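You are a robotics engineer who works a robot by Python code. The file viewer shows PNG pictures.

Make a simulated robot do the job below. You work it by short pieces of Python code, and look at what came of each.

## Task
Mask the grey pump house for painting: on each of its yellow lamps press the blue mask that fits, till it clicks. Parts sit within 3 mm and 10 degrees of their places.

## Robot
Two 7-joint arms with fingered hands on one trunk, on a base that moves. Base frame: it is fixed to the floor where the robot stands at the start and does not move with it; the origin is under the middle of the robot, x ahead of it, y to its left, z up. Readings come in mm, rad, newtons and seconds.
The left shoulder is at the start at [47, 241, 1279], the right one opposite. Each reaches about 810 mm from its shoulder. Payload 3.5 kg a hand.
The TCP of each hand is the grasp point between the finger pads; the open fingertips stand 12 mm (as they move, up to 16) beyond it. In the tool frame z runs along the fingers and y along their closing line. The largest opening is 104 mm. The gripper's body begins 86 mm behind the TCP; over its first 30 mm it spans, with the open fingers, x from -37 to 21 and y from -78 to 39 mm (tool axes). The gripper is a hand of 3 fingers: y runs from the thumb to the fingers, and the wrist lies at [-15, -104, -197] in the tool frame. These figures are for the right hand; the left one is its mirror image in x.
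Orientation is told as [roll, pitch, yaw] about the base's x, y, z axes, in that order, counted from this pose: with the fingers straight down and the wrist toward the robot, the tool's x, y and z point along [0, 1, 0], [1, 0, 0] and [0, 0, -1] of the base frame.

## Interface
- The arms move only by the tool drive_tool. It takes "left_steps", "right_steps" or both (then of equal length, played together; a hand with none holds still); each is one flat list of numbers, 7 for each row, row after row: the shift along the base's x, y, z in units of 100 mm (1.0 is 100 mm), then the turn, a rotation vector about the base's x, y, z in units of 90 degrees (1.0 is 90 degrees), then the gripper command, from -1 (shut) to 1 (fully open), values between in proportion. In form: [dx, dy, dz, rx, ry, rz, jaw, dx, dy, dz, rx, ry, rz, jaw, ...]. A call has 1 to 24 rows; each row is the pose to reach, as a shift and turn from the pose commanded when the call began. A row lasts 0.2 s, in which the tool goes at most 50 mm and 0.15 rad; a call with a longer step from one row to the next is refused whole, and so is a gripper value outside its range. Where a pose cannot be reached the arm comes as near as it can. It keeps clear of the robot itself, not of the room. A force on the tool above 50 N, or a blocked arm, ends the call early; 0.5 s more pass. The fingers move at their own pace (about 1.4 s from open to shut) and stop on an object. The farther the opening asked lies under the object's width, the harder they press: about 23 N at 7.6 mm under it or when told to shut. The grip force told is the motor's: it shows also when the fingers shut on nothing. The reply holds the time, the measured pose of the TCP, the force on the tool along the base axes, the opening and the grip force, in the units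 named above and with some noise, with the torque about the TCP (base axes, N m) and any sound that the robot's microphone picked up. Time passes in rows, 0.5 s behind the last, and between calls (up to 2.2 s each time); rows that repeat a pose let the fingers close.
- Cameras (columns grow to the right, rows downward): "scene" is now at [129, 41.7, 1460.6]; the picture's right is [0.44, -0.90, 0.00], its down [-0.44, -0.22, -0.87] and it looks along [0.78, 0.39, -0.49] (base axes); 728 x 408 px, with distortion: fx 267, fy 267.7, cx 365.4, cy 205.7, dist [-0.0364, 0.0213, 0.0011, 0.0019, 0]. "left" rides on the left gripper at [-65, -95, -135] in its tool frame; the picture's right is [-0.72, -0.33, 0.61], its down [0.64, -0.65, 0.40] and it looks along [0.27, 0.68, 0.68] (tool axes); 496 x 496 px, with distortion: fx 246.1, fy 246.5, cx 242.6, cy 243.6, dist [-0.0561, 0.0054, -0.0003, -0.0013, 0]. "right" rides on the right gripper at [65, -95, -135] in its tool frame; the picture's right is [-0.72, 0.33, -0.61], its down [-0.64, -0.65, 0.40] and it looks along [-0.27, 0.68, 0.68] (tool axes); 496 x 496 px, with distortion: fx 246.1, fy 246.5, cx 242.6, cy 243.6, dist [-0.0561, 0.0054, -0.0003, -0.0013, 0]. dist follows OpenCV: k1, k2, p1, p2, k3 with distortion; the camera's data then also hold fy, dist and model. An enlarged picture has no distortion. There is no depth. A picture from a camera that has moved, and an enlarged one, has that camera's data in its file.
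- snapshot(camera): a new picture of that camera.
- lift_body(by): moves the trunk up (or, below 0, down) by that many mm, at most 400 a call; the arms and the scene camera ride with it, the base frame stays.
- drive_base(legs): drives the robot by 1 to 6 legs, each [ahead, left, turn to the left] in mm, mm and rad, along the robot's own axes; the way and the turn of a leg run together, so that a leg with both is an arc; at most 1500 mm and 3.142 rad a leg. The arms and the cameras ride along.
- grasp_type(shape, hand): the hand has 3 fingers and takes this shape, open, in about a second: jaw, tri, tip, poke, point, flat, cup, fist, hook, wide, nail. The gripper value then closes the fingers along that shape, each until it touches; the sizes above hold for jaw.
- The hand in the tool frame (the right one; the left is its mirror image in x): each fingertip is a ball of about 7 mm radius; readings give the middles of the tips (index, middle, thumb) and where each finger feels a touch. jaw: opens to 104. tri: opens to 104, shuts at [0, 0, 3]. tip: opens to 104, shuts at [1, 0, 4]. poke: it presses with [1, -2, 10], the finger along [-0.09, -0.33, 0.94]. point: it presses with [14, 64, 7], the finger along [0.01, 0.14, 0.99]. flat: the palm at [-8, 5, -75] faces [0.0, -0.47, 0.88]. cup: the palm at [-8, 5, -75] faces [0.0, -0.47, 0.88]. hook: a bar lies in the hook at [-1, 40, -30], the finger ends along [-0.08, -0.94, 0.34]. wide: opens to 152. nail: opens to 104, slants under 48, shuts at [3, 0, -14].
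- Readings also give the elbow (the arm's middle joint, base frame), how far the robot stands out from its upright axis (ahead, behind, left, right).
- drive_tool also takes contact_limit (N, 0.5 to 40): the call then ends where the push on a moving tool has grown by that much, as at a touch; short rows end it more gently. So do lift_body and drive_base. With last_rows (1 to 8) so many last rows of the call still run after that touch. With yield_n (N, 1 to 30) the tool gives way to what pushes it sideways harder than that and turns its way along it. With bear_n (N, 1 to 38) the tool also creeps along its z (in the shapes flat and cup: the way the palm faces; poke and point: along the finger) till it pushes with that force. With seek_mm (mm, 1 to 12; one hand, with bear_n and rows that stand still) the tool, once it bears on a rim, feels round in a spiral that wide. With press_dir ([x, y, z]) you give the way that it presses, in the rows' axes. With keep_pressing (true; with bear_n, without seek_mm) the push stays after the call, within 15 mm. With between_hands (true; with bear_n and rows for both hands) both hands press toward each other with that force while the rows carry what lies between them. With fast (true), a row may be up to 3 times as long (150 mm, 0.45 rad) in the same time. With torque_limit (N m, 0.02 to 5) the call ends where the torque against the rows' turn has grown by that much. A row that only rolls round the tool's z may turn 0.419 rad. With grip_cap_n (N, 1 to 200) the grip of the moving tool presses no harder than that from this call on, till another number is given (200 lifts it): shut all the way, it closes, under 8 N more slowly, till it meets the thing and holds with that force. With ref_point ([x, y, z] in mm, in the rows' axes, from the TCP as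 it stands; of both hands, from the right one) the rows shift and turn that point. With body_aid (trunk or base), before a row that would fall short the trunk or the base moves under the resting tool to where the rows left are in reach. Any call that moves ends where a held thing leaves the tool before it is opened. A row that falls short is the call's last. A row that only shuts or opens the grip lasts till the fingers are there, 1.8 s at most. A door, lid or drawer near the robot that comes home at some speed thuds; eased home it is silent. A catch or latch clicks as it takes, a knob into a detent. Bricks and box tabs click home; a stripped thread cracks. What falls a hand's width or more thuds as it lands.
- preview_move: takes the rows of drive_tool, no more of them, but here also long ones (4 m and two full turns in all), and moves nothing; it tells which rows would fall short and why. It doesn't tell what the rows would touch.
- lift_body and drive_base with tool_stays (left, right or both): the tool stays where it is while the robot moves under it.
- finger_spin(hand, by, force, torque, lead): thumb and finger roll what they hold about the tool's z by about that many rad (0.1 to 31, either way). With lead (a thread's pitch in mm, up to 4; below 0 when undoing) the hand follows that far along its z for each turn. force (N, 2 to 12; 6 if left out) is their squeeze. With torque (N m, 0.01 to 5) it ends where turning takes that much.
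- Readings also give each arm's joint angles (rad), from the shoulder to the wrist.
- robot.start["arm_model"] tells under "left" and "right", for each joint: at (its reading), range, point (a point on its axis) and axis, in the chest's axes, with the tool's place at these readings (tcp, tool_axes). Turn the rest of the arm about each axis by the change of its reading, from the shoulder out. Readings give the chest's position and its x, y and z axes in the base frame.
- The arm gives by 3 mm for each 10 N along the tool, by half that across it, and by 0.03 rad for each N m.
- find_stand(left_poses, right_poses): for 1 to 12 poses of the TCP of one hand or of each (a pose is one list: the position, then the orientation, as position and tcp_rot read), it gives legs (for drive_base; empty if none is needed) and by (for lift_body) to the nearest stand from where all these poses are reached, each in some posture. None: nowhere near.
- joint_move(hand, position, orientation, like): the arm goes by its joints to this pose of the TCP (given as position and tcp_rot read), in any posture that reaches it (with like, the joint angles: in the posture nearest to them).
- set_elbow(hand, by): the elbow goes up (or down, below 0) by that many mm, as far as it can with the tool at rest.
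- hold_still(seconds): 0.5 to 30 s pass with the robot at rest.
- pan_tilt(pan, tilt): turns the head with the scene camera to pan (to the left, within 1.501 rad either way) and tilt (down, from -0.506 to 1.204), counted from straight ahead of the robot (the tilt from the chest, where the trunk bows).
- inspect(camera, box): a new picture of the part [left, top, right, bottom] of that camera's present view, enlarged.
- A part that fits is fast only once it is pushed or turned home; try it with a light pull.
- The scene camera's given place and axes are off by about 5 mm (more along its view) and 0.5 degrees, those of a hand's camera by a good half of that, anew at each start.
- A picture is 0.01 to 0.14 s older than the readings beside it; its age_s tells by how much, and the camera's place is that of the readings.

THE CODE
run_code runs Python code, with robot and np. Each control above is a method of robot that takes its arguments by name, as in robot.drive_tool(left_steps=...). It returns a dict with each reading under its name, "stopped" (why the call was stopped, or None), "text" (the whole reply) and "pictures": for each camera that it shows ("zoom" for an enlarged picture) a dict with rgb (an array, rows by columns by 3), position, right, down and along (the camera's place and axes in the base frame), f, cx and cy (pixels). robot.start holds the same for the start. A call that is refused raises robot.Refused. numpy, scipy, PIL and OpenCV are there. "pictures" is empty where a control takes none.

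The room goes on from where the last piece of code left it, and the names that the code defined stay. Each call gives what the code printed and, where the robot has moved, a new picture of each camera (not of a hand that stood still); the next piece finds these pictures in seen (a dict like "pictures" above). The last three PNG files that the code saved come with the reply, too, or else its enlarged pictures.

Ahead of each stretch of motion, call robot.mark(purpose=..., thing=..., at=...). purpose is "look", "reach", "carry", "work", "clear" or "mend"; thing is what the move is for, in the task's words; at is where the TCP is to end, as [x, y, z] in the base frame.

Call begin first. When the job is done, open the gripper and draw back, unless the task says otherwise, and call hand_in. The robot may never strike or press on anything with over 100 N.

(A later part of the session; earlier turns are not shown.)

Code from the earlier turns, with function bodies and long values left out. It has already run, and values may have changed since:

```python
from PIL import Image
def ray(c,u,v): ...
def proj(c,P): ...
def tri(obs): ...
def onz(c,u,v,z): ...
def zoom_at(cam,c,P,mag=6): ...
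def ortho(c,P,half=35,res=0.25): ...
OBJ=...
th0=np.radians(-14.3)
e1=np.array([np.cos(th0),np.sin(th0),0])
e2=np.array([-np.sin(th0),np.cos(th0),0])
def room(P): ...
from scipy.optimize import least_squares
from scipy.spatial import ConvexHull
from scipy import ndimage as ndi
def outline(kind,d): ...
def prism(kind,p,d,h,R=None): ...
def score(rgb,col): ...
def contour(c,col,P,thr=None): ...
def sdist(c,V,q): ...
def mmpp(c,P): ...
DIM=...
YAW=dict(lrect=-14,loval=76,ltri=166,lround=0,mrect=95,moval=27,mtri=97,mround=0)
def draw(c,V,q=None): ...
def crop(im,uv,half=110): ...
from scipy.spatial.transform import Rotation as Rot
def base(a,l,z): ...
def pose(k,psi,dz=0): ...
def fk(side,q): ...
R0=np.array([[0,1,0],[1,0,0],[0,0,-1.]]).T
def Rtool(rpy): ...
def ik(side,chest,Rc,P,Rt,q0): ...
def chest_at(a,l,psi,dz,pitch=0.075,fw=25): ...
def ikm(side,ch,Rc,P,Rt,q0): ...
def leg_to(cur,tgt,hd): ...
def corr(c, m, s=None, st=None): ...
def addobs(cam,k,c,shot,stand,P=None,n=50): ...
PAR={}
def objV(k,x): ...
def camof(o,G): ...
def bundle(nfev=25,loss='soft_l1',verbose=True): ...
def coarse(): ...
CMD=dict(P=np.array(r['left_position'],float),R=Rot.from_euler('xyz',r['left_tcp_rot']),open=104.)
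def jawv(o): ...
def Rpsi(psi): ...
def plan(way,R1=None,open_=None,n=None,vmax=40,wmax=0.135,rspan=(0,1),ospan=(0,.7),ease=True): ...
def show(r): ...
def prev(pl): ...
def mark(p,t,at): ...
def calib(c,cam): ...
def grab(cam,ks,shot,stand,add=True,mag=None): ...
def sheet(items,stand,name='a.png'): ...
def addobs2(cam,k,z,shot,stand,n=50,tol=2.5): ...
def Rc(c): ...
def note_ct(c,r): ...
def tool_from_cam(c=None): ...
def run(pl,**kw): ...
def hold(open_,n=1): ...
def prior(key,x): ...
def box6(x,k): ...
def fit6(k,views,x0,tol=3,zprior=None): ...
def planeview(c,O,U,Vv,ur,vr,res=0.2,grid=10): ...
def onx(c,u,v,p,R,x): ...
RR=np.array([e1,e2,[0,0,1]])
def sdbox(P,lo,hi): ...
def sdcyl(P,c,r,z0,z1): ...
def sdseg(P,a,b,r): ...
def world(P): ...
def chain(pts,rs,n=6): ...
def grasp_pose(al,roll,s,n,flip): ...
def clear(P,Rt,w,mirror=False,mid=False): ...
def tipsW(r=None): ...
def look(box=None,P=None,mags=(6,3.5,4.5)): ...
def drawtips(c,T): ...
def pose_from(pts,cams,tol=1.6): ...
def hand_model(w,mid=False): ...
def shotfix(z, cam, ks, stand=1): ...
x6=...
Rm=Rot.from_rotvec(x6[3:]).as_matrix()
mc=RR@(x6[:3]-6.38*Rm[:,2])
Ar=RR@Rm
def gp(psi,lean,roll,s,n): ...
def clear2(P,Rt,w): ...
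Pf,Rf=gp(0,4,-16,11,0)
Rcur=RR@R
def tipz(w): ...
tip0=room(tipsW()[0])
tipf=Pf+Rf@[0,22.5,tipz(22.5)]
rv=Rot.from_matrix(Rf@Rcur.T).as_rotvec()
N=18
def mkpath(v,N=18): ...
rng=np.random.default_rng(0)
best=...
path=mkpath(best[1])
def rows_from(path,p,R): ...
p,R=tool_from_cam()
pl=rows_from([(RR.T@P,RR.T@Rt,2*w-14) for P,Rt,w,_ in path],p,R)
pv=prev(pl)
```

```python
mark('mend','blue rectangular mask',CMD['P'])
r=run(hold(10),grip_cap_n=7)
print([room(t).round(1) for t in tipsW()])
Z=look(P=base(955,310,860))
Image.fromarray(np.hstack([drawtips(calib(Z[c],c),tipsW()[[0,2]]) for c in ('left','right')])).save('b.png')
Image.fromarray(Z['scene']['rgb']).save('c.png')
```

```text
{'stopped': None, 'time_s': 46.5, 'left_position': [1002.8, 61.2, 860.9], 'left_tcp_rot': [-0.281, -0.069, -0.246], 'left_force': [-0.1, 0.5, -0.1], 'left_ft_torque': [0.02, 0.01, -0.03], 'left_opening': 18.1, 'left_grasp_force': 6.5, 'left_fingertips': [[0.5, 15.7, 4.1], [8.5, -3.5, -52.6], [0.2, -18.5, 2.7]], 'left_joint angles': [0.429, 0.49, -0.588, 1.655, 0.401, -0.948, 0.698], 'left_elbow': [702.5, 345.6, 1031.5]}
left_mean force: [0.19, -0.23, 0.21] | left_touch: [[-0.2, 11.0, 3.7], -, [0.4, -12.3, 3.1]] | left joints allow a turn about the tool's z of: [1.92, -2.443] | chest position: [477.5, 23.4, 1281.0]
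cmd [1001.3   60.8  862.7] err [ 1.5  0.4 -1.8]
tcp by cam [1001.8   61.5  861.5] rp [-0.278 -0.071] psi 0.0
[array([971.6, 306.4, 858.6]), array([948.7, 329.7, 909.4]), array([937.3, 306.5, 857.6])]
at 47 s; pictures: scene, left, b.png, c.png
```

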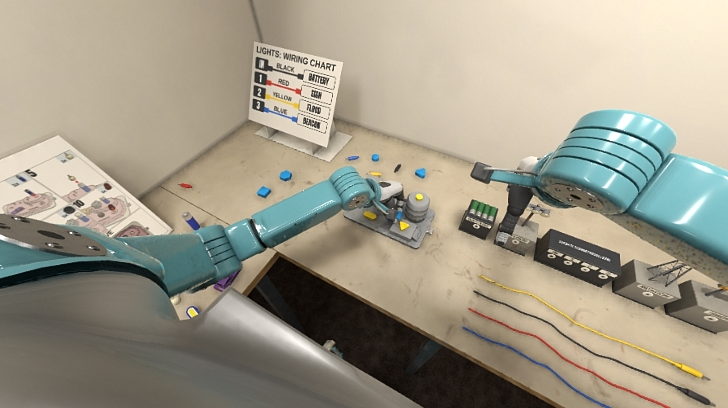

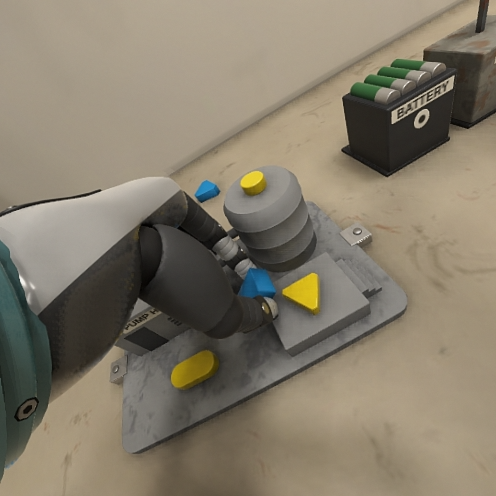

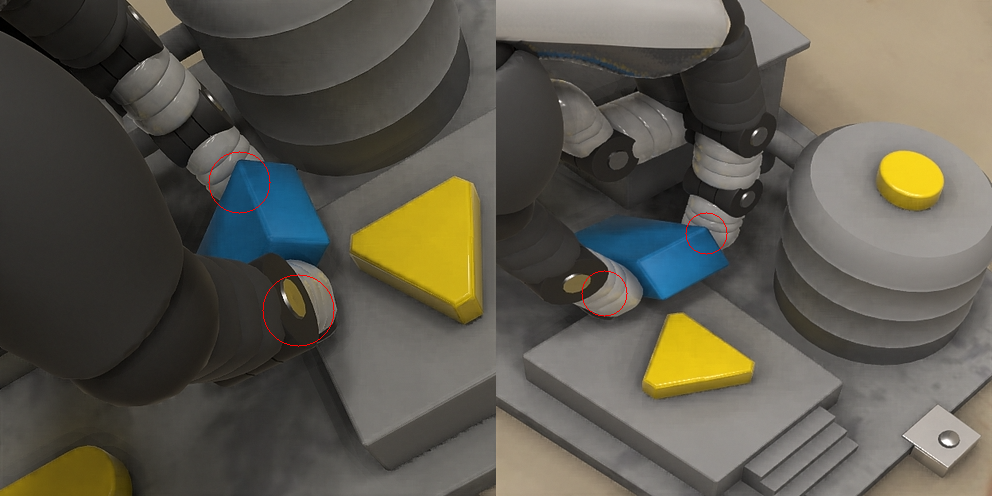

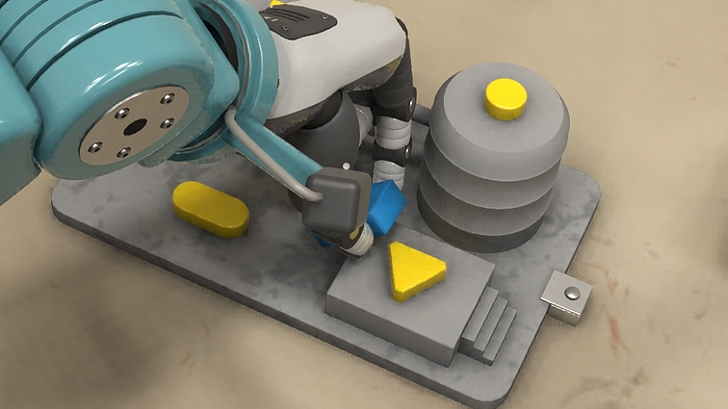

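```python
P0=CMD['P']
way=[P0+base(0,1,14),P0+base(-20,3,22),base(885,335,885)]
mark('mend','blue rectangular mask',way[-1])
r=run(plan(way,n=10))
p,R=tool_from_cam()
Z=look(P=p,mags=(6,4,4.5))
Image.fromarray(np.hstack([Z[c]['rgb'] for c in ('left','right')])).save('b.png')
Image.fromarray(Z['scene']['rgb']).save('c.png')
```

```text
{'stopped': None, 'time_s': 49.0, 'left_position': [941.9, 106.0, 883.2], 'left_tcp_rot': [-0.281, -0.069, -0.245], 'left_force': [0.1, 0.4, 0.2], 'left_ft_torque': [0.01, -0.03, 0.01], 'left_opening': 18.4, 'left_grasp_force': 7.4, 'left_fingertips': [[0.5, 15.7, 4.1], [8.4, -3.2, -58.0], [0.2, -18.5, 2.7]], 'left_joint angles': [0.222, 0.677, -0.51, 1.984, 0.4, -1.005, 0.799], 'left_elbow': [656.4, 407.9, 1045.1]}
left_touch: [[0.6, 10.7, 3.3], -, [-0.2, -12.9, 4.5]] | left joints allow a turn about the tool's z of: [3.665, -1.571] | chest position: [477.4, 23.4, 1281.4]
cmd [940.3 106.  885. ] err [ 1.6 -0.  -1.8]
tcp by cam [941.2 106.6 884.1] rp [-0.278 -0.071] psi 0.2
at 49 s; pictures: scene, left, b.png, c.png
```

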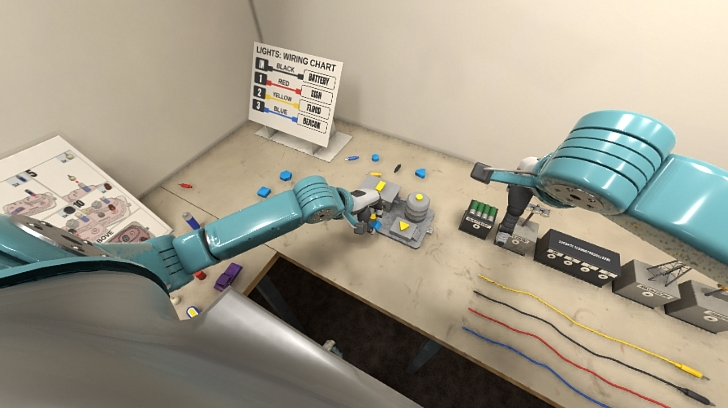

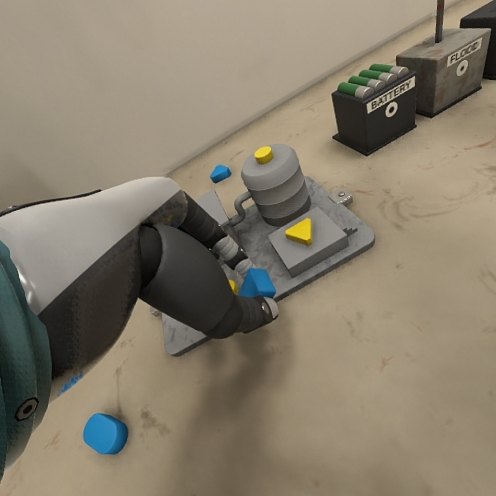

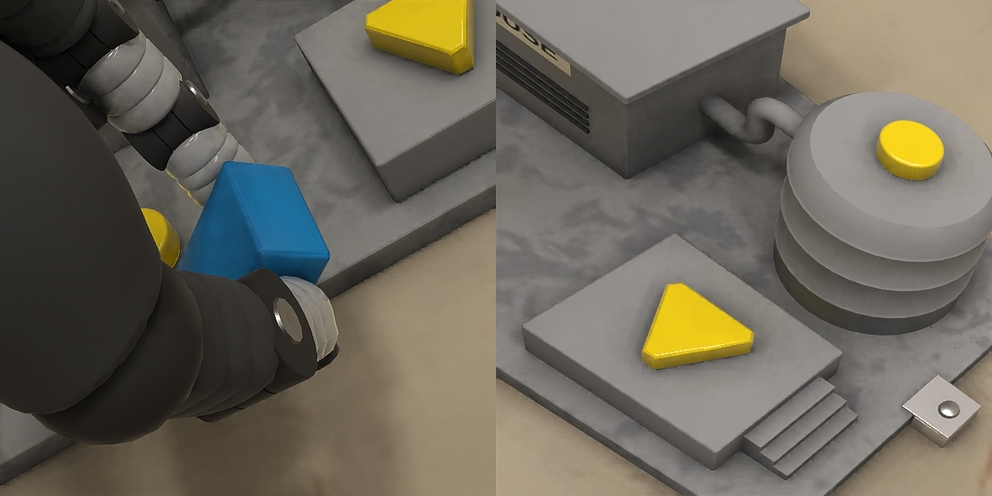

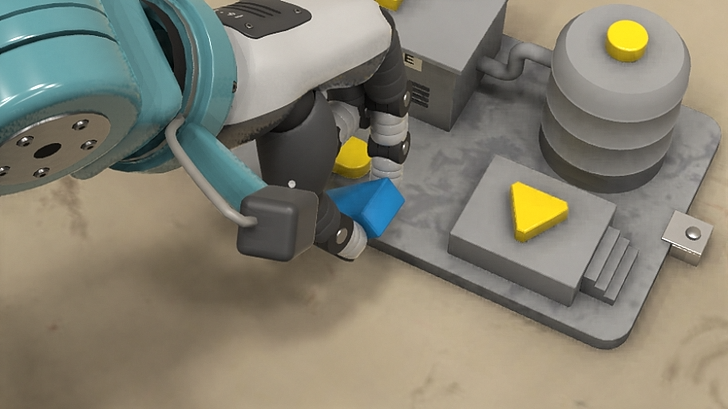

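```python
cL=calib(Z['left'],'left');cS=shotfix(Z['scene'],'scene',['ltri','lround'])
x6=pose_from(dict(topC=[(cL,226,162),(cS,387,178)],botC=[(cL,291,166),(cS,405,200)],topD=[(cL,260,253),(cS,358,218)],botD=[(cL,329,256),(cS,377,240)]),[cL,cS],tol=2.0)
Rm=Rot.from_rotvec(x6[3:]).as_matrix();p,R=tool_from_cam()
Rin=R.T@Rm;pin=R.T@(x6[:3]-p);print(pin,Rin.T)
print([(Rm.T@(t-x6[:3])).round(1) for t in tipsW()])
```

```text
scene shot [-0.06 -0.07 -0.07  0.54 -0.26  0.87]
topC [898.3 331.8 891.2] [0.2, 0.2]
botC [897.2 322.3 882.6] [0.0, 0.0]
topD [871.7 331.7 897.2] [1.1, 1.1]
botD [873.8 323.4 884. ] [0.9, 0.9]
fit med 0.17 [147, 131]
[886.922 341.719 872.888] [[ 0.041 -0.716  0.696]
 [ 0.998 -0.    -0.058]
 [ 0.042  0.698  0.715]]
[[899.3 332.  890.6]
 [897.7 360.4 863. ]
 [875.1 360.4 864.3]
 [876.7 332.  891.9]
 [898.8 323.1 881.5]
 [897.2 351.5 853.9]
 [874.6 351.5 855.2]
 [876.2 323.1 882.8]]
[11.853  1.072  3.638] [[-0.879  0.088 -0.468]
 [ 0.032  0.992  0.125]
 [ 0.475  0.095 -0.875]]
[array([11. , 14.2, -4.4]), array([ 31.5, -12.1,  51.9]), array([  9. , -19.9,  -6.6])]
at 49 s; pictures: a.png
```

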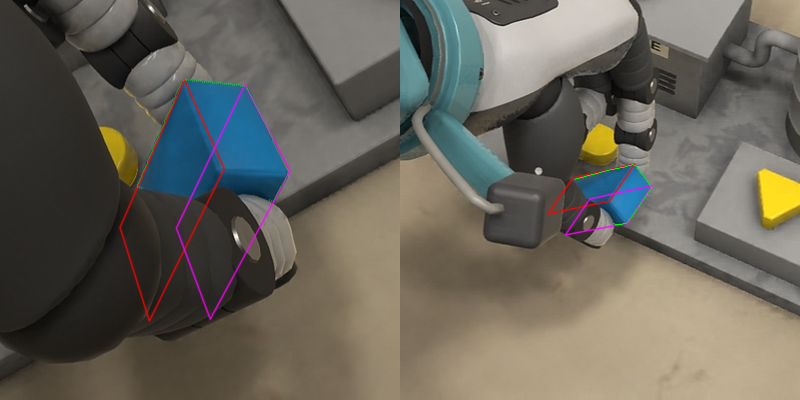

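```python
Rmt=np.array([-e1,-e2,[0,0,1]]).T;Rt=Rmt@Rin.T
top=base(845,400,823+12.8);Pt=top-Rt@pin;print(room(Pt),Rot.from_matrix(Rt@R0.T).as_euler('xyz'))
hv=Pt+[0,0,9]
pl=plan([base(845,385,885),hv+[0,0,18],hv],Rot.from_matrix(Rt@R0.T),rspan=(0,.9),vmax=20)
pv=prev(pl)
if 'every row is in reach' in pv['text']:
    mark('mend','blue rectangular mask',Pt)
    r=run(pl)
    if not r['stopped']:
        r=run(plan([hv-[0,0,13]],n=9,ease=False),contact_limit=1.5)
    print([room(t).round(1) for t in tipsW()])
    p,R=tool_from_cam()
    Z=look(P=p,mags=(6,4,4.5))
    Image.fromarray(Z['left']['rgb']).save('b.png')
    Image.fromarray(Z['scene']['rgb']).save('c.png')
```

```text
[832.969 401.9   833.246] [ 0.498 -0.095 -1.909]
17 rows: every row is in reach
left fingertips at the last pose, as now bent (base frame): [[904.0, 168.0, 839.0], [892.0, 198.0, 895.0], [915.0, 200.0, 836.0]]
{'stopped': None, 'time_s': 52.7, 'left_position': [908.2, 182.7, 841.5], 'left_tcp_rot': [0.491, -0.096, -1.901], 'left_force': [0.0, 0.0, -0.5], 'left_ft_torque': [0.02, -0.02, 0.01], 'left_opening': 18.1, 'left_grasp_force': 7.5, 'left_fingertips': [[0.5, 15.7, 4.1], [8.4, -3.2, -58.0], [0.2, -18.5, 2.7]], 'left_joint angles': [0.463, 1.129, -1.004, 1.724, 1.965, -0.524, -1.911], 'left_elbow': [688.3, 490.2, 1148.2]}
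left_touch: [[0.5, 10.6, 4.1], -, [0.7, -13.2, 4.3]] | left joints allow a turn about the tool's z of: [3.665, -3.142] | chest position: [477.4, 23.4, 1281.4]
cmd [906.4 183.7 842.2] err [ 1.8 -1.  -0.7]
tcp by cam [909.  184.5 842.3] rp [ 0.492 -0.098] psi -94.7
{'stopped': "stopped in row 6 (left hand): the force on the tool changed by as much as was asked; the commanded pose now lies on the row's line, as far along as the tool got", 'time_s': 54.5, 'left_position': [908.2, 184.4, 834.5], 'left_tcp_rot': [0.491, -0.096, -1.901], 'left_force': [-0.4, -0.6, 0.3], 'left_ft_torque': [0.0, 0.01, 0.01], 'left_opening': 18.1, 'left_grasp_force': 6.8, 'left_fingertips': [[0.5, 15.7, 4.1], [8.4, -3.2, -58.0], [0.2, -18.5, 2.7]], 'left_joint angles': [0.454, 1.114, -1.0, 1.703, 1.967, -0.525, -1.929], 'left_elbow': [690.0, 484.3, 1142.8]}
left_touch: [[-0.5, 11.5, 2.7], -, [0.3, -12.6, 3.1]] | left joints allow a turn about the tool's z of: [3.665, -3.142] | chest position: [477.4, 23.4, 1281.4] | stopped in row 6 (left hand): the force on the tool changed by as much as was asked; the commanded pose now lies on the row's line, as far along as the tool got
cmd [908.2 184.4 834.5] err [1.8 0.7 5.3]
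tcp by cam [908.4 184.2 835.3] rp [ 0.491 -0.095] psi -94.7
[array([835.8, 386.8, 833.4]), array([815.5, 412.9, 889.8]), array([837.7, 420.9, 831.2])]
at 54 s; pictures: scene, left, b.png, c.png
```

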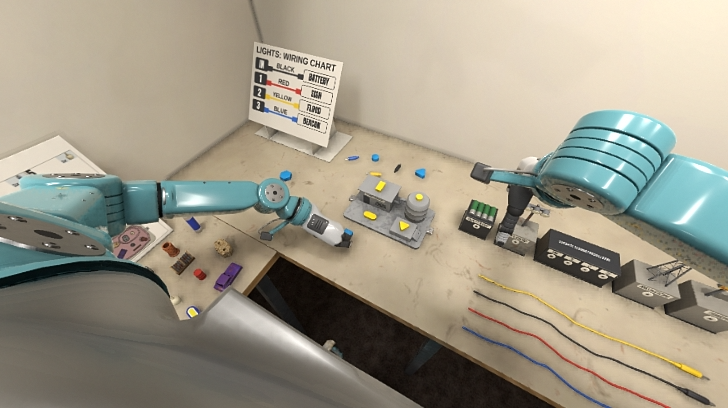

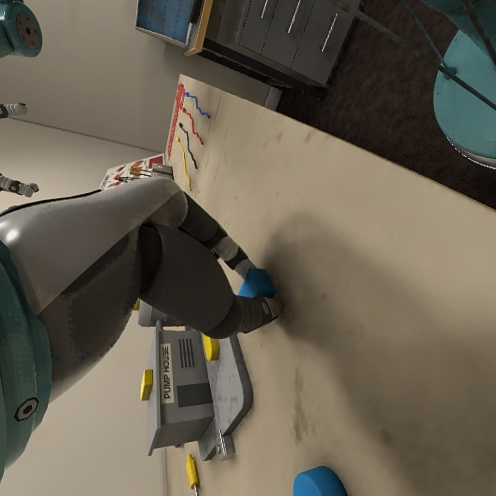

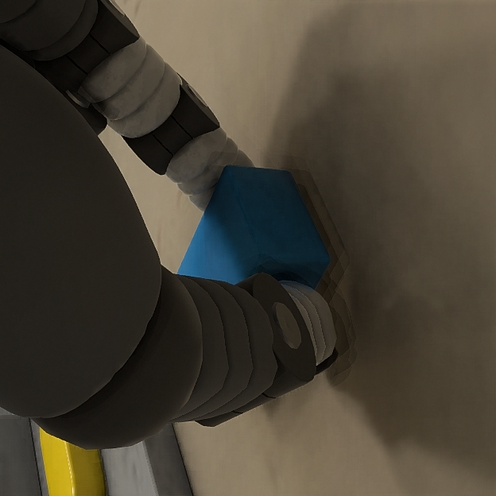

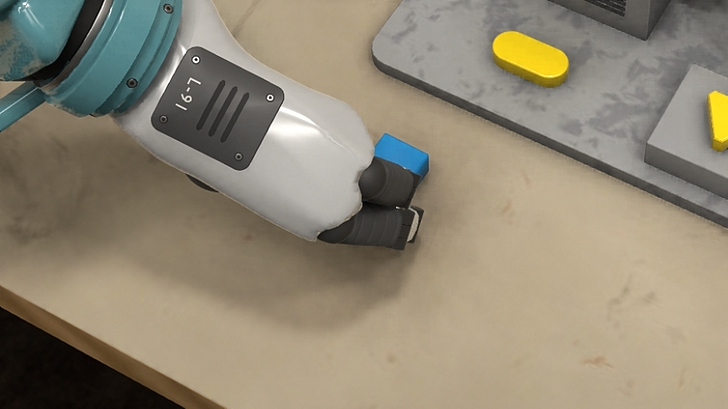

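```python
mark('mend','blue rectangular mask',CMD['P']-[0,0,2])
r=run(plan([CMD['P']-[0,0,4.5]],n=6,ease=False),contact_limit=2.5)
print([room(t).round(1) for t in tipsW()])
TOUCH1=(tipsW(),r['left_force'])
r=run(hold(38,2))
pl=plan([CMD['P']+[0,0,18],base(846,403,862)],Rpsi(-90),rspan=(.2,1),open_=38)
mark('mend','blue rectangular mask',pl[1]['P'])
r=run(pl)
r=robot.grasp_type(shape='jaw',hand='left');LAST=r;show(r);CMD['open']=104.
p,R=tool_from_cam()
Z=look(P=base(846,403,830),mags=(6,4.5,4.5))
Image.fromarray(Z['left']['rgb']).save('b.png')
Image.fromarray(Z['scene']['rgb']).save('c.png')
```

```text
{'stopped': "stopped in row 4 (left hand): the force on the tool changed by as much as was asked; the commanded pose now lies on the row's line, as far along as the tool got", 'time_s': 55.9, 'left_position': [907.6, 183.4, 833.8], 'left_tcp_rot': [0.492, -0.095, -1.905], 'left_force': [-0.4, 0.3, 0.9], 'left_ft_torque': [0.02, 0.01, 0.02], 'left_opening': 17.2, 'left_grasp_force': 5.7, 'left_fingertips': [[0.5, 15.2, 4.0], [9.2, -3.0, -59.4], [1.4, -18.6, 3.4]], 'left_joint angles': [0.45, 1.114, -0.997, 1.702, 1.972, -0.529, -1.939], 'left_elbow': [689.8, 482.5, 1142.0]}
left_touch: [[0.0, 10.9, 3.9], -, [-0.2, -14.3, 5.9]] | left joints allow a turn about the tool's z of: [3.665, -2.967] | chest position: [477.3, 23.4, 1281.4] | stopped in row 4 (left hand): the force on the tool changed by as much as was asked; the commanded pose now lies on the row's line, as far along as the tool got
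cmd [907.6 183.4 833.8] err [-0.6 -1.   3.8]
tcp by cam [907.9 184.2 834.1] rp [ 0.493 -0.097] psi -94.9
[array([835.3, 387.1, 832.3]), array([815.1, 412.9, 890.2]), array([838.7, 420.7, 830. ])]
{'stopped': None, 'time_s': 57.8, 'left_position': [908.0, 184.7, 834.2], 'left_tcp_rot': [0.495, -0.093, -1.906], 'left_force': [0.3, 0.0, 3.6], 'left_ft_torque': [0.14, -0.07, 0.01], 'left_opening': 39.6, 'left_grasp_force': 0.1, 'left_fingertips': [[-0.4, 25.9, 3.2], [8.8, -4.9, -48.2], [0.7, -30.8, 3.0]], 'left_joint angles': [0.452, 1.115, -0.997, 1.703, 1.969, -0.529, -1.936], 'left_elbow': [689.8, 486.1, 1141.7]}
left_mean force: [0.08, -0.64, 1.42] | left_touch: [-, -, [-3.2, -32.8, 12.1]] | left joints allow a turn about the tool's z of: [3.665, -2.967] | chest position: [477.4, 23.4, 1281.4]
cmd [907.6 183.4 833.8] err [0.4 1.3 0.4]
tcp by cam [907.3 185.3 834.2] rp [ 0.493 -0.094] psi -94.9
{'stopped': None, 'time_s': 59.4, 'left_position': [919.2, 182.3, 863.2], 'left_tcp_rot': [-0.003, 0.0, -1.813], 'left_force': [-0.3, -0.2, 0.3], 'left_ft_torque': [-0.01, 0.0, -0.02], 'left_opening': 36.4, 'left_grasp_force': 0.1, 'left_fingertips': [[-0.4, 25.9, 3.2], [8.8, -4.9, -48.2], [-0.3, -26.9, 3.4]], 'left_joint angles': [0.827, 0.965, -1.131, 1.517, 1.791, -1.045, -1.318], 'left_elbow': [748.3, 443.0, 1145.7]}
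left joints allow a turn about the tool's z of: [2.269, -2.793] | chest position: [477.6, 23.3, 1281.4]
cmd [919.3 181.6 862. ] err [-0.1  0.7  1.2]
tcp by cam [919.7 182.9 862.7] rp [-0.003  0.001] psi -89.6
{'stopped': None, 'time_s': 60.3, 'left_position': [919.1, 182.3, 863.2], 'left_tcp_rot': [0.0, 0.001, -1.815], 'left_force': [-0.7, 0.3, -0.4], 'left_ft_torque': [0.01, 0.02, 0.02], 'left_opening': 95.2, 'left_grasp_force': 0.2, 'left_fingertips': [[-6.2, 58.0, 3.3], [11.1, 56.6, 3.7], [0.1, -58.1, 2.3]], 'left_joint angles': [0.827, 0.967, -1.131, 1.518, 1.789, -1.042, -1.318], 'left_elbow': [748.3, 443.0, 1145.7]}
chest position: [477.4, 23.4, 1281.4]
at 61 s; pictures: scene, left, b.png, c.png
```

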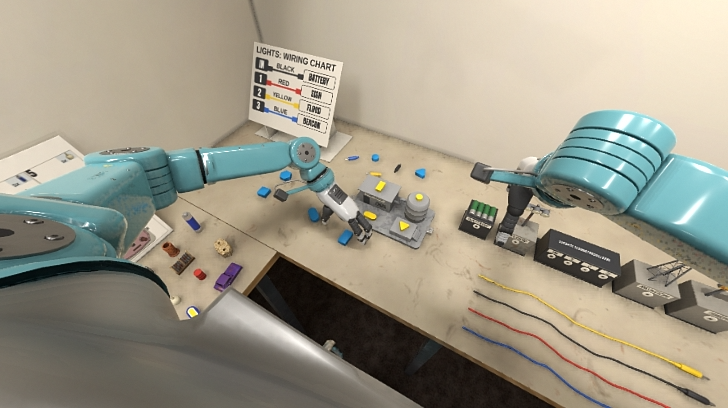

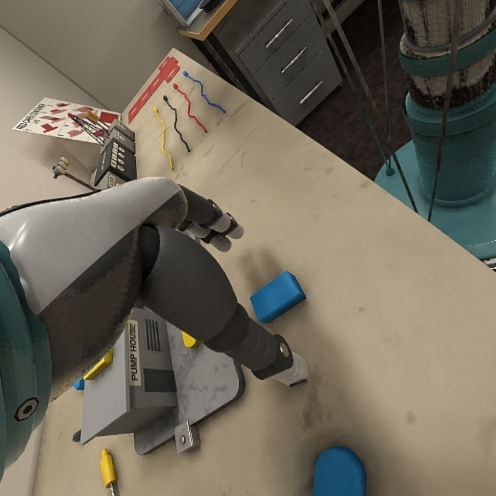

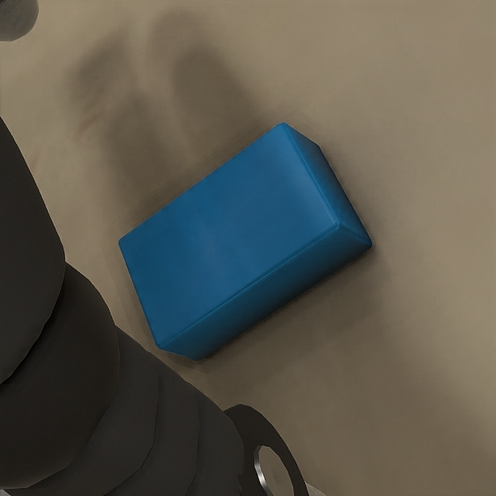

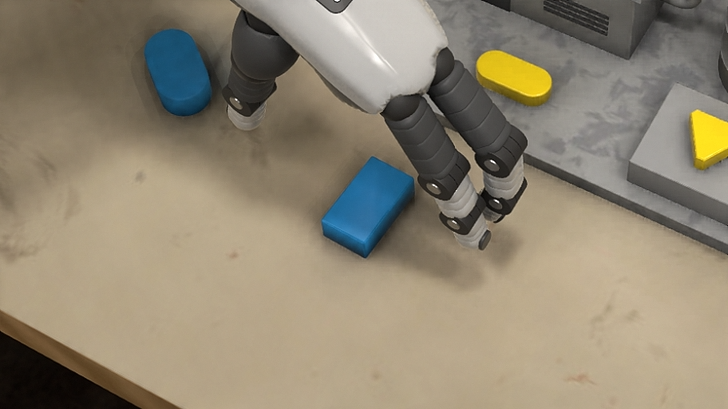

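```python
Rt_=Rtool([0.493,-0.094,np.radians(-94.9)+th0]);print('table by thumb',(np.array([907.3,185.3,834.2])+Rt_@[-3.2,-32.8,12.1])[2])
X=PAR['o','mrect'].copy();cL=calib(Z['left'],'left')
A=[onz(cL,u,v,X[2]) for u,v in [(284,123),(119,241),(158,347),(339,222)]];ctr=np.mean(A,0);d=A[1]+A[2]-A[0]-A[3]
X[:3]=ctr;X[3]=np.arctan2(d[1],d[0]);PAR['o','nrect']=X;YAW['nrect']=np.degrees(X[3]);DIM['nrect']=DIM['mrect'];OBJ['nrect']=X[:3]
addobs2('left','nrect',Z['left'],'left7',1,tol=2);addobs2('scene','nrect',Z['scene'],'scene7',1,tol=3)
for k in ('moval','loval'): addobs2('scene',k,Z['scene'],'scene7',1,tol=3)
bundle(10)
```

```text
table by thumb 819.0015194281643
it 9 step 0.1
('m', 'scene') [ 4.11  0.46 -7.14  7.54 -3.34 -3.37] [0.9 1.1 1.2 1.  1.3 1. ]
('b', 'scene') [0.57 0.2 ] [0.1 0.1]
('m', 'left') [-4.08  2.85 -0.38  0.08 -1.45  0.21] [0.9 0.6 1.  0.8 0.9 0.9]
('b', 'left') [0.51 0.11] [0.2 0.2]
('m', 'right') [-0.67  0.72 -0.6  -4.24  1.59  3.09] [1.  0.7 1.1 1.1 1.  1.1]
('b', 'right') [0.63 0.22] [0.2 0.2]
lrect [1068.3  121.7  892.5] room [1005.2  381.8  892.5] psi 0.6 [33.03 16.04  8.17] [-0. -0.] sd [0.4 0.3 1.5]
loval [1002.3  134.1  839.4] room [938.1 377.5 839.4] psi 90.4 [36.98 15.79  9.06] [-0. -0.] sd [0.3 0.3 1.5]
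ltri [978.6  37.9 856.5] room [938.9 278.4 856.5] psi 180.3 [ 8.72 14.48  8.3 ] [-0. -0.] sd [0.4 0.3 1.5]
lround [1041.6   12.9  908.2] room [1006.1  269.8  908.2] psi 12.6 [17.24 17.    7.98] [ 0. -0.] sd [0.4 0.3 1.5]
mrect [930.6 374.7 835.3] room [809.2 592.9 835.3] psi 110.3 [39.64 22.65 12.76] [0. 0.] sd [0.4 0.3 1.5]
moval [969.2 291.1 835.1] room [867.3 521.4 835.1] psi 53.2 [44.25 24.32 12.29] [ 0.  -0.1] sd [0.3 0.3 1.5]
mtri [1214.8   17.8  835.2] room [1172.8  317.4  835.2] psi 109.1 [12.25 17.98 12.9 ] [ 0. -0.] sd [0.6 0.5 1.5]
mround [1248.9  177.4  835.5] room [1166.4  480.4  835.5] psi 12.1 [24.03 23.   12.98] [-0. -0.] sd [0.6 0.4 1.5]
('st', 0) [-0.28 -0.31 -1.07] [0.6 0.7 0.7]
('st', 1) [-0. -0.  0.] [0. 0. 0.]
nrect [919.7 180.5 836.7] room [846.6 402.1 836.7] psi -2.5 [39.46 22.17 11.99] [-0. -0.] sd [0.3 0.3 1.6]
[('left0', 'ltri', 0.8), ('scene1', 'loval', 0.7), ('left1', 'loval', 0.9), ('left4', 'loval', 0.7)]
at 61 s; pictures: none, as the robot has not moved
```

```python
def sync():
    p,R=tool_from_cam();CMD['P']=p.copy();CMD['R']=Rot.from_matrix(R@R0.T);return p,R
p,R=sync()
X=PAR['o','nrect'];psi=np.degrees(X[3]-th0)-90;Rt=Rpsi(psi).as_matrix()@R0
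g=X[:3]-Rt[:,0]*1.5+Rt[:,1]*1.2;g[2]=839
mark('mend','blue rectangular mask',g-[0,0,5])
r=run(plan([g+[0,0,8],g],Rpsi(psi),open_=36,n=6,ospan=(0,.8)))
r=run(plan([g-[0,0,10]],n=10,ease=False),contact_limit=2.5)
print([room(t).round(1) for t in tipsW()])
p,R=tool_from_cam()
Z=look(P=X[:3],mags=(6,4.5,4.5))
Image.fromarray(Z['left']['rgb']).save('b.png')
Image.fromarray(Z['scene']['rgb']).save('c.png')
```

```text
{'stopped': None, 'time_s': 62.4, 'left_position': [917.2, 179.6, 837.5], 'left_tcp_rot': [-0.002, 0.002, -1.868], 'left_force': [-1.2, -1.0, -0.3], 'left_ft_torque': [0.05, -0.02, 0.0], 'left_opening': 38.8, 'left_grasp_force': 4.8, 'left_fingertips': [[-6.5, 25.0, 3.7], [11.4, 24.7, 4.2], [-0.1, -28.3, 3.1]], 'left_joint angles': [0.806, 0.908, -1.138, 1.433, 1.789, -1.058, -1.414], 'left_elbow': [751.7, 430.0, 1134.7]}
left joints allow a turn about the tool's z of: [2.269, -0.698] | chest position: [477.4, 23.5, 1281.4]
cmd [917.9 179.8 839. ] err [-0.7 -0.2 -1.5]
tcp by cam [917.8 179.7 838.2] rp [-0. -0.] psi -92.7
{'stopped': "stopped in row 9 (left hand): the force on the tool changed by as much as was asked; the commanded pose now lies on the row's line, as far along as the tool got", 'time_s': 64.7, 'left_position': [917.3, 178.6, 833.5], 'left_tcp_rot': [-0.002, 0.002, -1.866], 'left_force': [-0.4, 0.2, -0.4], 'left_ft_torque': [0.03, -0.03, 0.01], 'left_opening': 37.3, 'left_grasp_force': 0.1, 'left_fingertips': [[-6.5, 25.0, 3.7], [11.4, 24.7, 4.2], [0.0, -26.0, 2.7]], 'left_joint angles': [0.799, 0.897, -1.138, 1.415, 1.785, -1.051, -1.426], 'left_elbow': [751.4, 431.0, 1129.6]}
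left_touch: [-, -, [-4.3, -29.5, 11.3]] | left joints allow a turn about the tool's z of: [2.269, -0.698] | chest position: [477.3, 23.4, 1281.3] | stopped in row 9 (left hand): the force on the tool changed by as much as was asked; the commanded pose now lies on the row's line, as far along as the tool got
cmd [917.3 178.6 833.5] err [-0.6 -1.2  4.5]
tcp by cam [918.8 179.5 832.9] rp [ 0.001 -0.   ] psi -92.8
[array([838.3, 376.2, 829.2]), array([856.2, 375.6, 828.7]), array([847.3, 426.8, 830.2])]
at 65 s; pictures: scene, left, b.png, c.png
```

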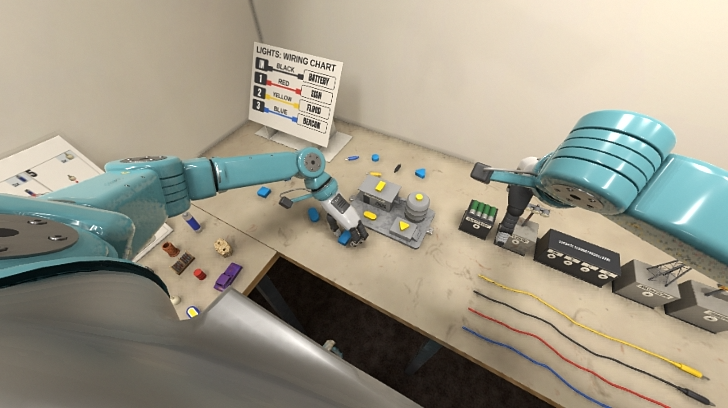

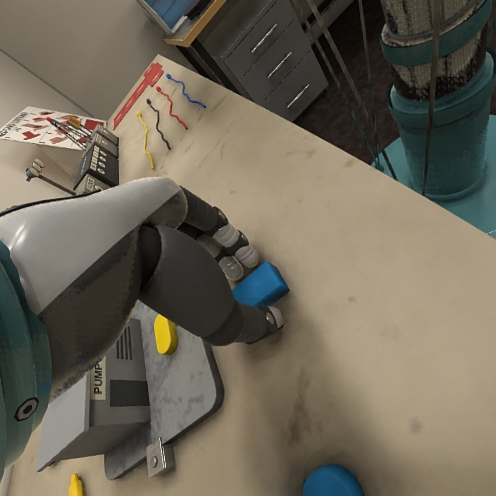

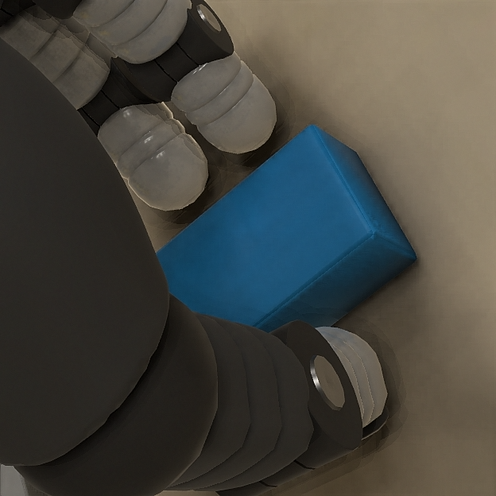

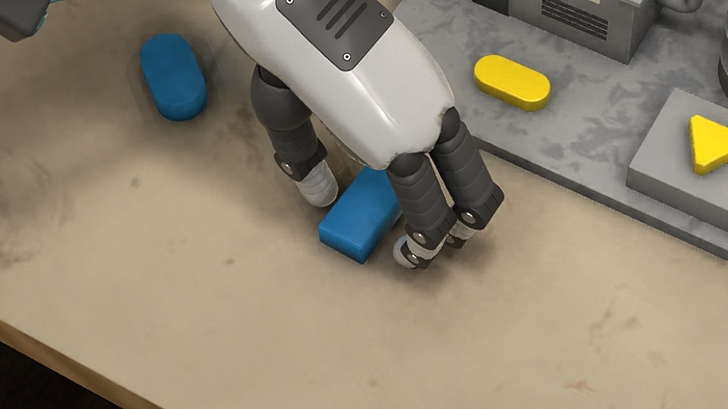

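```python
mark('mend','blue rectangular mask',CMD['P'])
r=run(hold(10),grip_cap_n=10)
mark('carry','blue rectangular mask',PAR['o','lrect'][:3]+[0,0,5])
P0=CMD['P'].copy()
r=run(plan([P0+[0,0,18]],n=3))
p,R=tool_from_cam()
Z=look(P=p+[0,0,-5],mags=(6,5.5,4.5))
Image.fromarray(Z['left']['rgb']).save('b.png')
Image.fromarray(Z['scene']['rgb']).save('c.png')
```

```text
{'stopped': None, 'time_s': 66.1, 'left_position': [917.2, 178.2, 833.7], 'left_tcp_rot': [-0.002, 0.001, -1.866], 'left_force': [-0.1, 0.1, 0.5], 'left_ft_torque': [0.0, 0.02, 0.0], 'left_opening': 19.1, 'left_grasp_force': 10.1, 'left_fingertips': [[-6.1, 17.3, 4.7], [10.8, 16.7, 3.1], [-0.5, -17.0, 3.3]], 'left_joint angles': [0.798, 0.897, -1.136, 1.415, 1.787, -1.052, -1.426], 'left_elbow': [751.4, 431.0, 1129.6]}
left_mean force: [0.13, 0.21, 0.98] | left_touch: [[-6.9, 12.0, 4.1], [10.8, 11.7, 3.8], [-0.9, -11.1, 2.9]] | left joints allow a turn about the tool's z of: [2.269, -0.698] | chest position: [477.3, 23.3, 1281.4]
cmd [917.3 178.6 833.5] err [-0.1 -0.4  0.2]
tcp by cam [918.7 179.  833.2] rp [ 0.001 -0.002] psi -92.8
{'stopped': None, 'time_s': 67.2, 'left_position': [918.5, 179.7, 850.4], 'left_tcp_rot': [-0.002, 0.002, -1.868], 'left_force': [-0.1, 0.5, 0.5], 'left_ft_torque': [0.01, -0.04, 0.02], 'left_opening': 19.1, 'left_grasp_force': 9.8, 'left_fingertips': [[-6.1, 17.3, 4.7], [10.8, 16.7, 3.1], [-0.5, -17.0, 3.3]], 'left_joint angles': [0.817, 0.925, -1.126, 1.464, 1.787, -1.073, -1.388], 'left_elbow': [753.9, 433.2, 1141.8]}
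left_touch: [[-6.8, 12.4, 3.9], [11.9, 11.1, 4.3], [-0.1, -11.6, 3.8]] | left joints allow a turn about the tool's z of: [2.269, -3.316] | chest position: [477.4, 23.4, 1281.4]
cmd [917.3 178.6 851.5] err [ 1.2  1.1 -1.1]
tcp by cam [919.  179.5 849.9] rp [-0.     0.001] psi -92.6
at 67 s; pictures: scene, left, b.png, c.png
```

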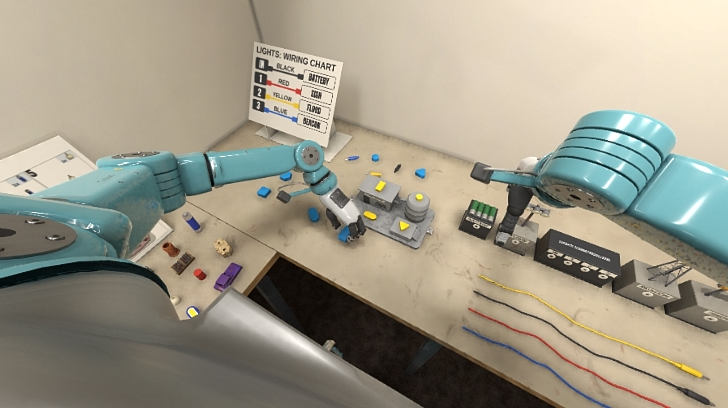

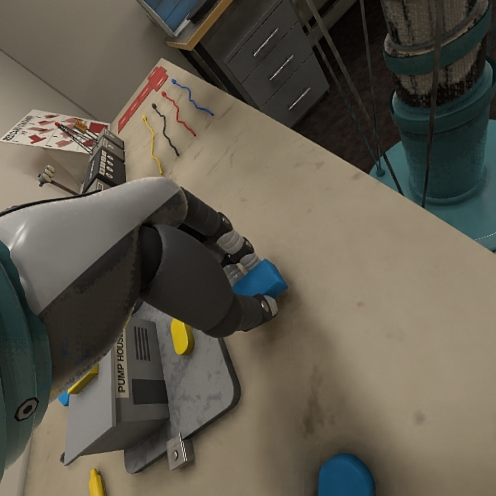

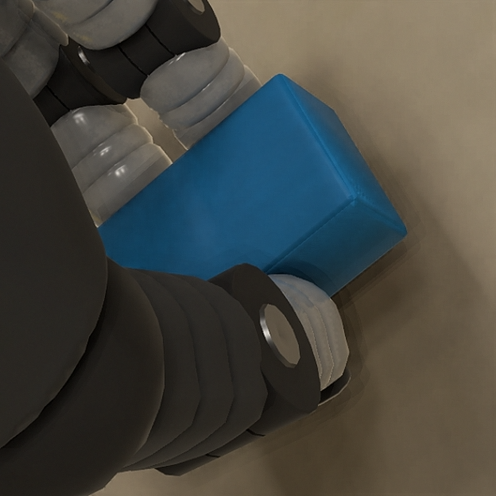

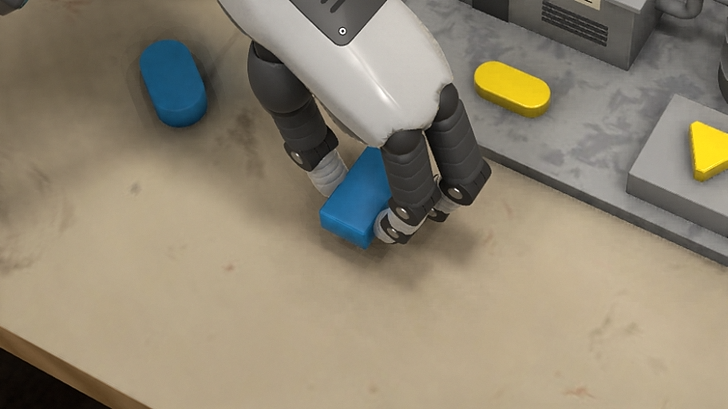

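```python
def fit_held(k,cams,p,R,x0=None,tol=2.5,wz=1.0,wt=20):
    # x: top centre and rotation (world); priors keep height and tilt near the grasp's
    qs=[]
    for c in cams:
        q=contour(c,'b',x0[:3]);h=ConvexHull(q).equations;d=(q@h[:,:2].T+h[:,2]).max(1);qs.append(q[d>-1.2])
    R00=Rot.from_rotvec(x0[3:]);y=np.zeros(6)
    mk=lambda y:np.r_[x0[:3]+y[:3],(Rot.from_rotvec(y[3:])*R00).as_rotvec()]
    for tl in (tol,tol/2,0.6):
        sel=[q[abs(sdist(c,box6(mk(y),k),q)*mmpp(c,x0))<tl] for c,q in zip(cams,qs)]
        f=lambda y:np.concatenate([(sdist(c,box6(mk(y),k),q)+.15)*mmpp(c,x0)*np.sqrt(40/max(len(q),40))/.3 for c,q in zip(cams,sel)]+[y[:2]*.1,[y[2]*wz],y[3:5]*wt*2,[y[5]]])
        s=least_squares(f,y,loss='soft_l1',x_scale=[1,1,1,.03,.03,.03]);y=s.x
    x=mk(y);ims=[]
    for c,q in zip(cams,sel):
        V=box6(x,k);ims.append(crop(draw(c,V,q),proj(c,V).mean(0),220))
    Image.fromarray(np.hstack(ims)).save('a.png')
    Rm=Rot.from_rotvec(x[3:]).as_matrix();print('held: d',y[:3].round(2),np.degrees(y[3:]).round(1),'in tool',(R.T@(x[:3]-p)).round(2),'n',(R.T@Rm[:,2]).round(3),[len(q) for q in sel])
    return x
cL=calib(Z['left'],'left');cS=shotfix(Z['scene'],'scene',['loval','moval'])
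X=PAR['o','nrect'];x0=np.r_[p+[0,0,2.2]+R[:,0]*1.0,0,0,X[3]]
xh=fit_held('mrect',[cL,cS],p,R,x0)
INH=dict(p=R.T@(xh[:3]-p),R=R.T@Rot.from_rotvec(xh[3:]).as_matrix())
def tool_for(top,yaw):
    Rt=Rot.from_euler('z',yaw).as_matrix()@INH['R'].T;return top-Rt@INH['p'],Rt
L=PAR['o','lrect'];Pt,Rt=tool_for(L[:3]+[0,0,12.7+17],L[3]);print(room(Pt),Rot.from_matrix(Rt@R0.T).as_euler('xyz'))
```

```text
scene shot [ 0.11 -0.09 -0.3   0.42 -0.22 -0.73]
held: d [ 0.68 -0.21  1.51] [-0.2 -0.   1.6] in tool [ 1.71 -0.01 -3.71] n [-0.002 -0.004 -1.   ] [97, 146]
[1003.473  381.833  918.544] [-0.002  0.004 -1.841]
at 67 s; pictures: a.png
```

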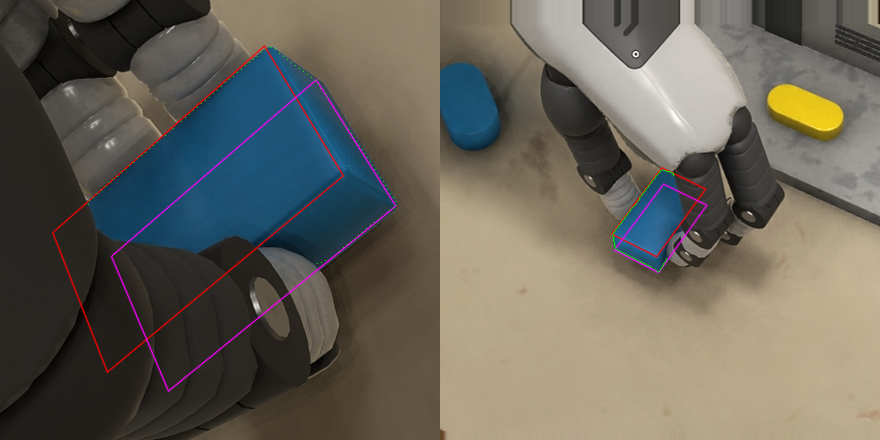

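```python
p,R=sync()
Pt,Rt=tool_for(L[:3]+[0,0,12.7+17],L[3]);e=Rot.from_matrix(Rt@R0.T).as_euler('xyz');Rg=Rot.from_euler('z',e[2])
pl=plan([p*[1,1,0]+[0,0,900]+base(10,0,0),(p+Pt)/2*[1,1,0]+[0,0,945],Pt+[0,0,18],Pt],Rg,vmax=28)
mark('carry','blue rectangular mask',L[:3]+[0,0,3])
r=run(pl)
p,R=tool_from_cam()
Z=look(P=p+[0,0,-14],mags=(6,4,6))
Image.fromarray(np.hstack([Z['left']['rgb'],Z['right']['rgb']])).save('b.png')
Image.fromarray(Z['scene']['rgb']).save('c.png')
```

```text
{'stopped': None, 'time_s': 69.6, 'left_position': [1064.6, 120.9, 919.3], 'left_tcp_rot': [-0.002, -0.004, -1.845], 'left_force': [-0.2, 0.6, -0.2], 'left_ft_torque': [0.0, 0.03, 0.01], 'left_opening': 19.1, 'left_grasp_force': 10.1, 'left_fingertips': [[-6.1, 17.3, 4.7], [10.8, 16.7, 3.1], [-0.5, -17.0, 3.3]], 'left_joint angles': [1.237, 0.387, -1.059, 0.487, 1.749, -1.419, -1.662], 'left_elbow': [840.3, 274.7, 1177.6]}
left_touch: [[-6.6, 12.2, 3.9], [11.5, 10.2, 4.0], [-0.6, -12.0, 2.7]] | left joints allow a turn about the tool's z of: [0.0, -3.491] | chest position: [477.4, 23.5, 1281.4]
cmd [1066.7  122.1  918.5] err [-2.1 -1.2  0.8]
tcp by cam [1066.4  122.3  919.7] rp [ 0.001 -0.004] psi -91.4
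at 70 s; pictures: scene, left, b.png, c.png
```

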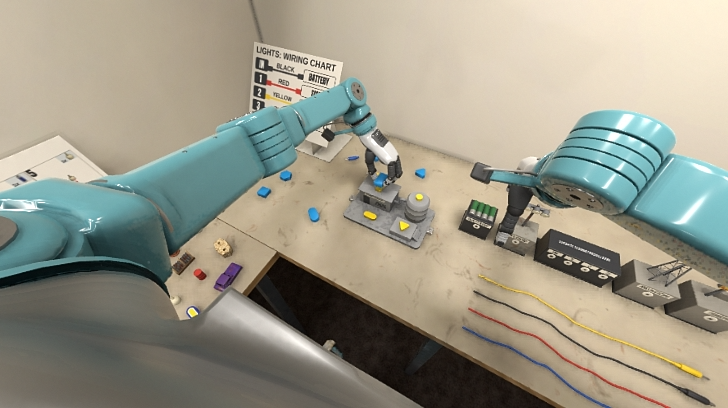

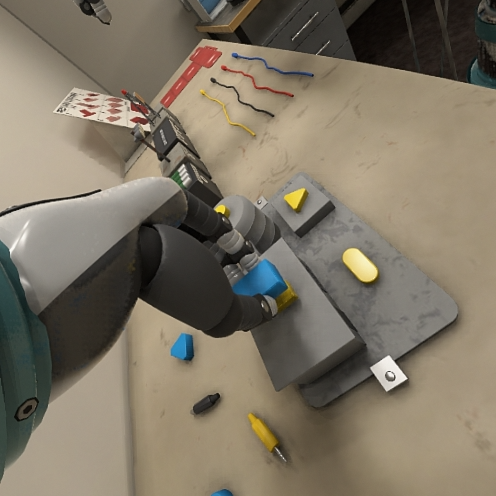

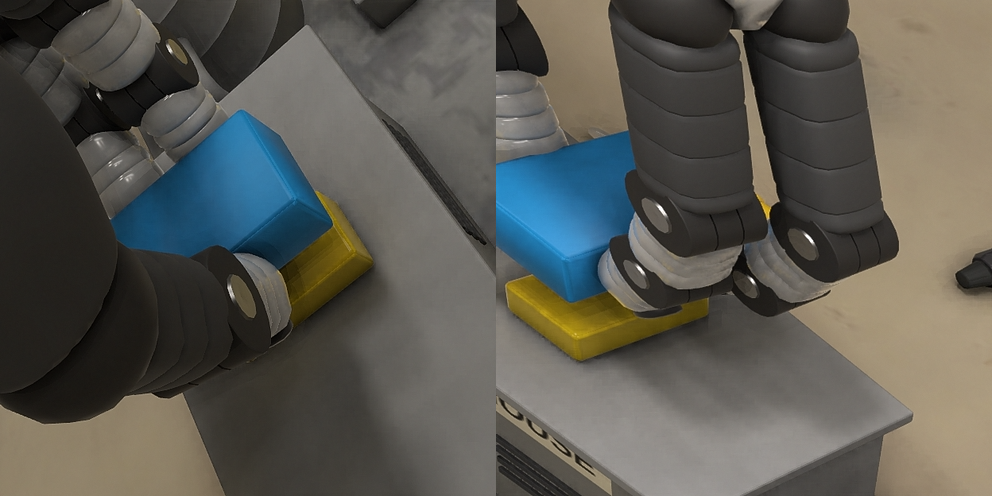

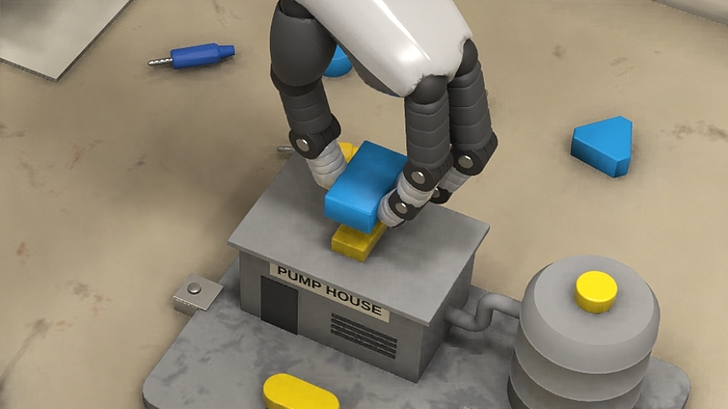

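```python
def shotfix2(z,cam,ks,stand=1,tols=(1.5,.8,.5)):
    cc=corr(z,PAR['m',cam],None,PAR['st',stand]);q0={}
    for k in ks:
        X=PAR['o',k];q=contour(cc,'y' if k[0]=='l' else 'b',X[:3]-[0,0,4]);h=ConvexHull(q).equations;d=(q@h[:,:2].T+h[:,2]).max(1);q=q[d>-1.5]
        if k[0]=='l': # drop points next to blue
            b=ndi.binary_dilation(score(z['rgb'],'b')>.3,iterations=6);q=q[~b[q[:,1].astype(int),q[:,0].astype(int)]]
        q0[k]=q
    s=np.zeros(6)
    for tl in tols:
        c=corr(z,PAR['m',cam],s,PAR['st',stand]);qs={}
        for k,q in q0.items():
            X=PAR['o',k];qs[k]=q[abs(sdist(c,objV(k,X),q)+.5)*mmpp(c,X)<max(tl,2*mmpp(c,X))]
        def f(s):
            c=corr(z,PAR['m',cam],s,PAR['st',stand])
            return np.concatenate([(sdist(c,objV(k,PAR['o',k]),q)+PAR['b',cam][0 if k[0]=='l' else 1])/2 for k,q in qs.items()]+[s/np.array([.6,.6,.3,1.5,1.5,1.5])])
        s=least_squares(f,s,loss='soft_l1').x
    print(cam,'shot',s.round(2),{k:len(q) for k,q in qs.items()});c=corr(z,PAR['m',cam],s,PAR['st',stand]);c['qs']=qs;return c
def overlay(cams,k,xh,lamp,name='a.png',half=200):
    ims=[]
    for c in cams:
        V=box6(xh,k);c2=dict(c);c2['rgb']=draw(c,objV(lamp,PAR['o',lamp]),c.get('qs',{}).get(lamp));ims.append(crop(draw(c2,V),proj(c,V).mean(0)+[0,15],half))
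    Image.fromarray(np.hstack(ims)).save(name)
def report(xh,lamp,sym=180):
    L=PAR['o',lamp];Rm=Rot.from_rotvec(xh[3:]).as_matrix();h=12.4;bot=xh[:3]-h*Rm[:,2]
    dy=(np.degrees(np.arctan2(Rm[1,0],Rm[0,0])-L[3])+sym/2)%sym-sym/2
    print('mask bottom - lamp top (room)',room(bot-L[:3]).round(2),'dyaw',dy.round(2),'tilt',room(Rm[:,2]).round(3));return bot-L[:3],dy
cL=shotfix2(Z['left'],'left',['lrect']);cR=shotfix2(Z['right'],'right',['lrect']);cS=shotfix2(Z['scene'],'scene',['lrect','lround'])
x0=np.r_[p+R@INH['p'],Rot.from_matrix(R@INH['R']).as_rotvec()]
for cams in ([cL,cS],[cL,cR],[cL,cR,cS]):
    xh=fit_held('mrect',cams,p,R,x0,wz=.3);d,dy=report(xh,'lrect')
overlay([cL,cR,cS],'mrect',xh,'lrect','b.png',220)
```

```text
left shot [ 0.56 -0.77 -0.01  0.54  0.55 -0.39] {'lrect': 91}
right shot [ 0.35  0.16  0.08 -0.19  1.73 -0.24] {'lrect': 125}
scene shot [ 0.01 -0.02 -0.02  0.05 -0.   -0.18] {'lrect': 56, 'lround': 113}
held: d [-1.17 -0.61 -0.86] [-0.3 -0.7 -0.6] in tool [ 0.75  0.9  -2.84] n [-0.014 -0.006 -1.   ] [103, 171]
mask bottom - lamp top (room) [-1.09 -0.9  17.56] dyaw -0.81 tilt [-0.015  0.01   1.   ]
held: d [-1.26 -0.55 -0.65] [ 0.8 -1.3  0.1] in tool [ 0.64  0.86 -3.05] n [-0.02   0.015 -1.   ] [103, 110]
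mask bottom - lamp top (room) [-1.12 -0.61 17.77] dyaw -0.16 tilt [-0.021 -0.01   1.   ]
held: d [-1.27 -0.57 -0.68] [ 0.7 -1.2  0. ] in tool [ 0.64  0.88 -3.03] n [-0.019  0.013 -1.   ] [103, 110, 168]
mask bottom - lamp top (room) [-1.13 -0.65 17.75] dyaw -0.2 tilt [-0.02  -0.009  1.   ]
at 70 s; pictures: a.png, b.png
```

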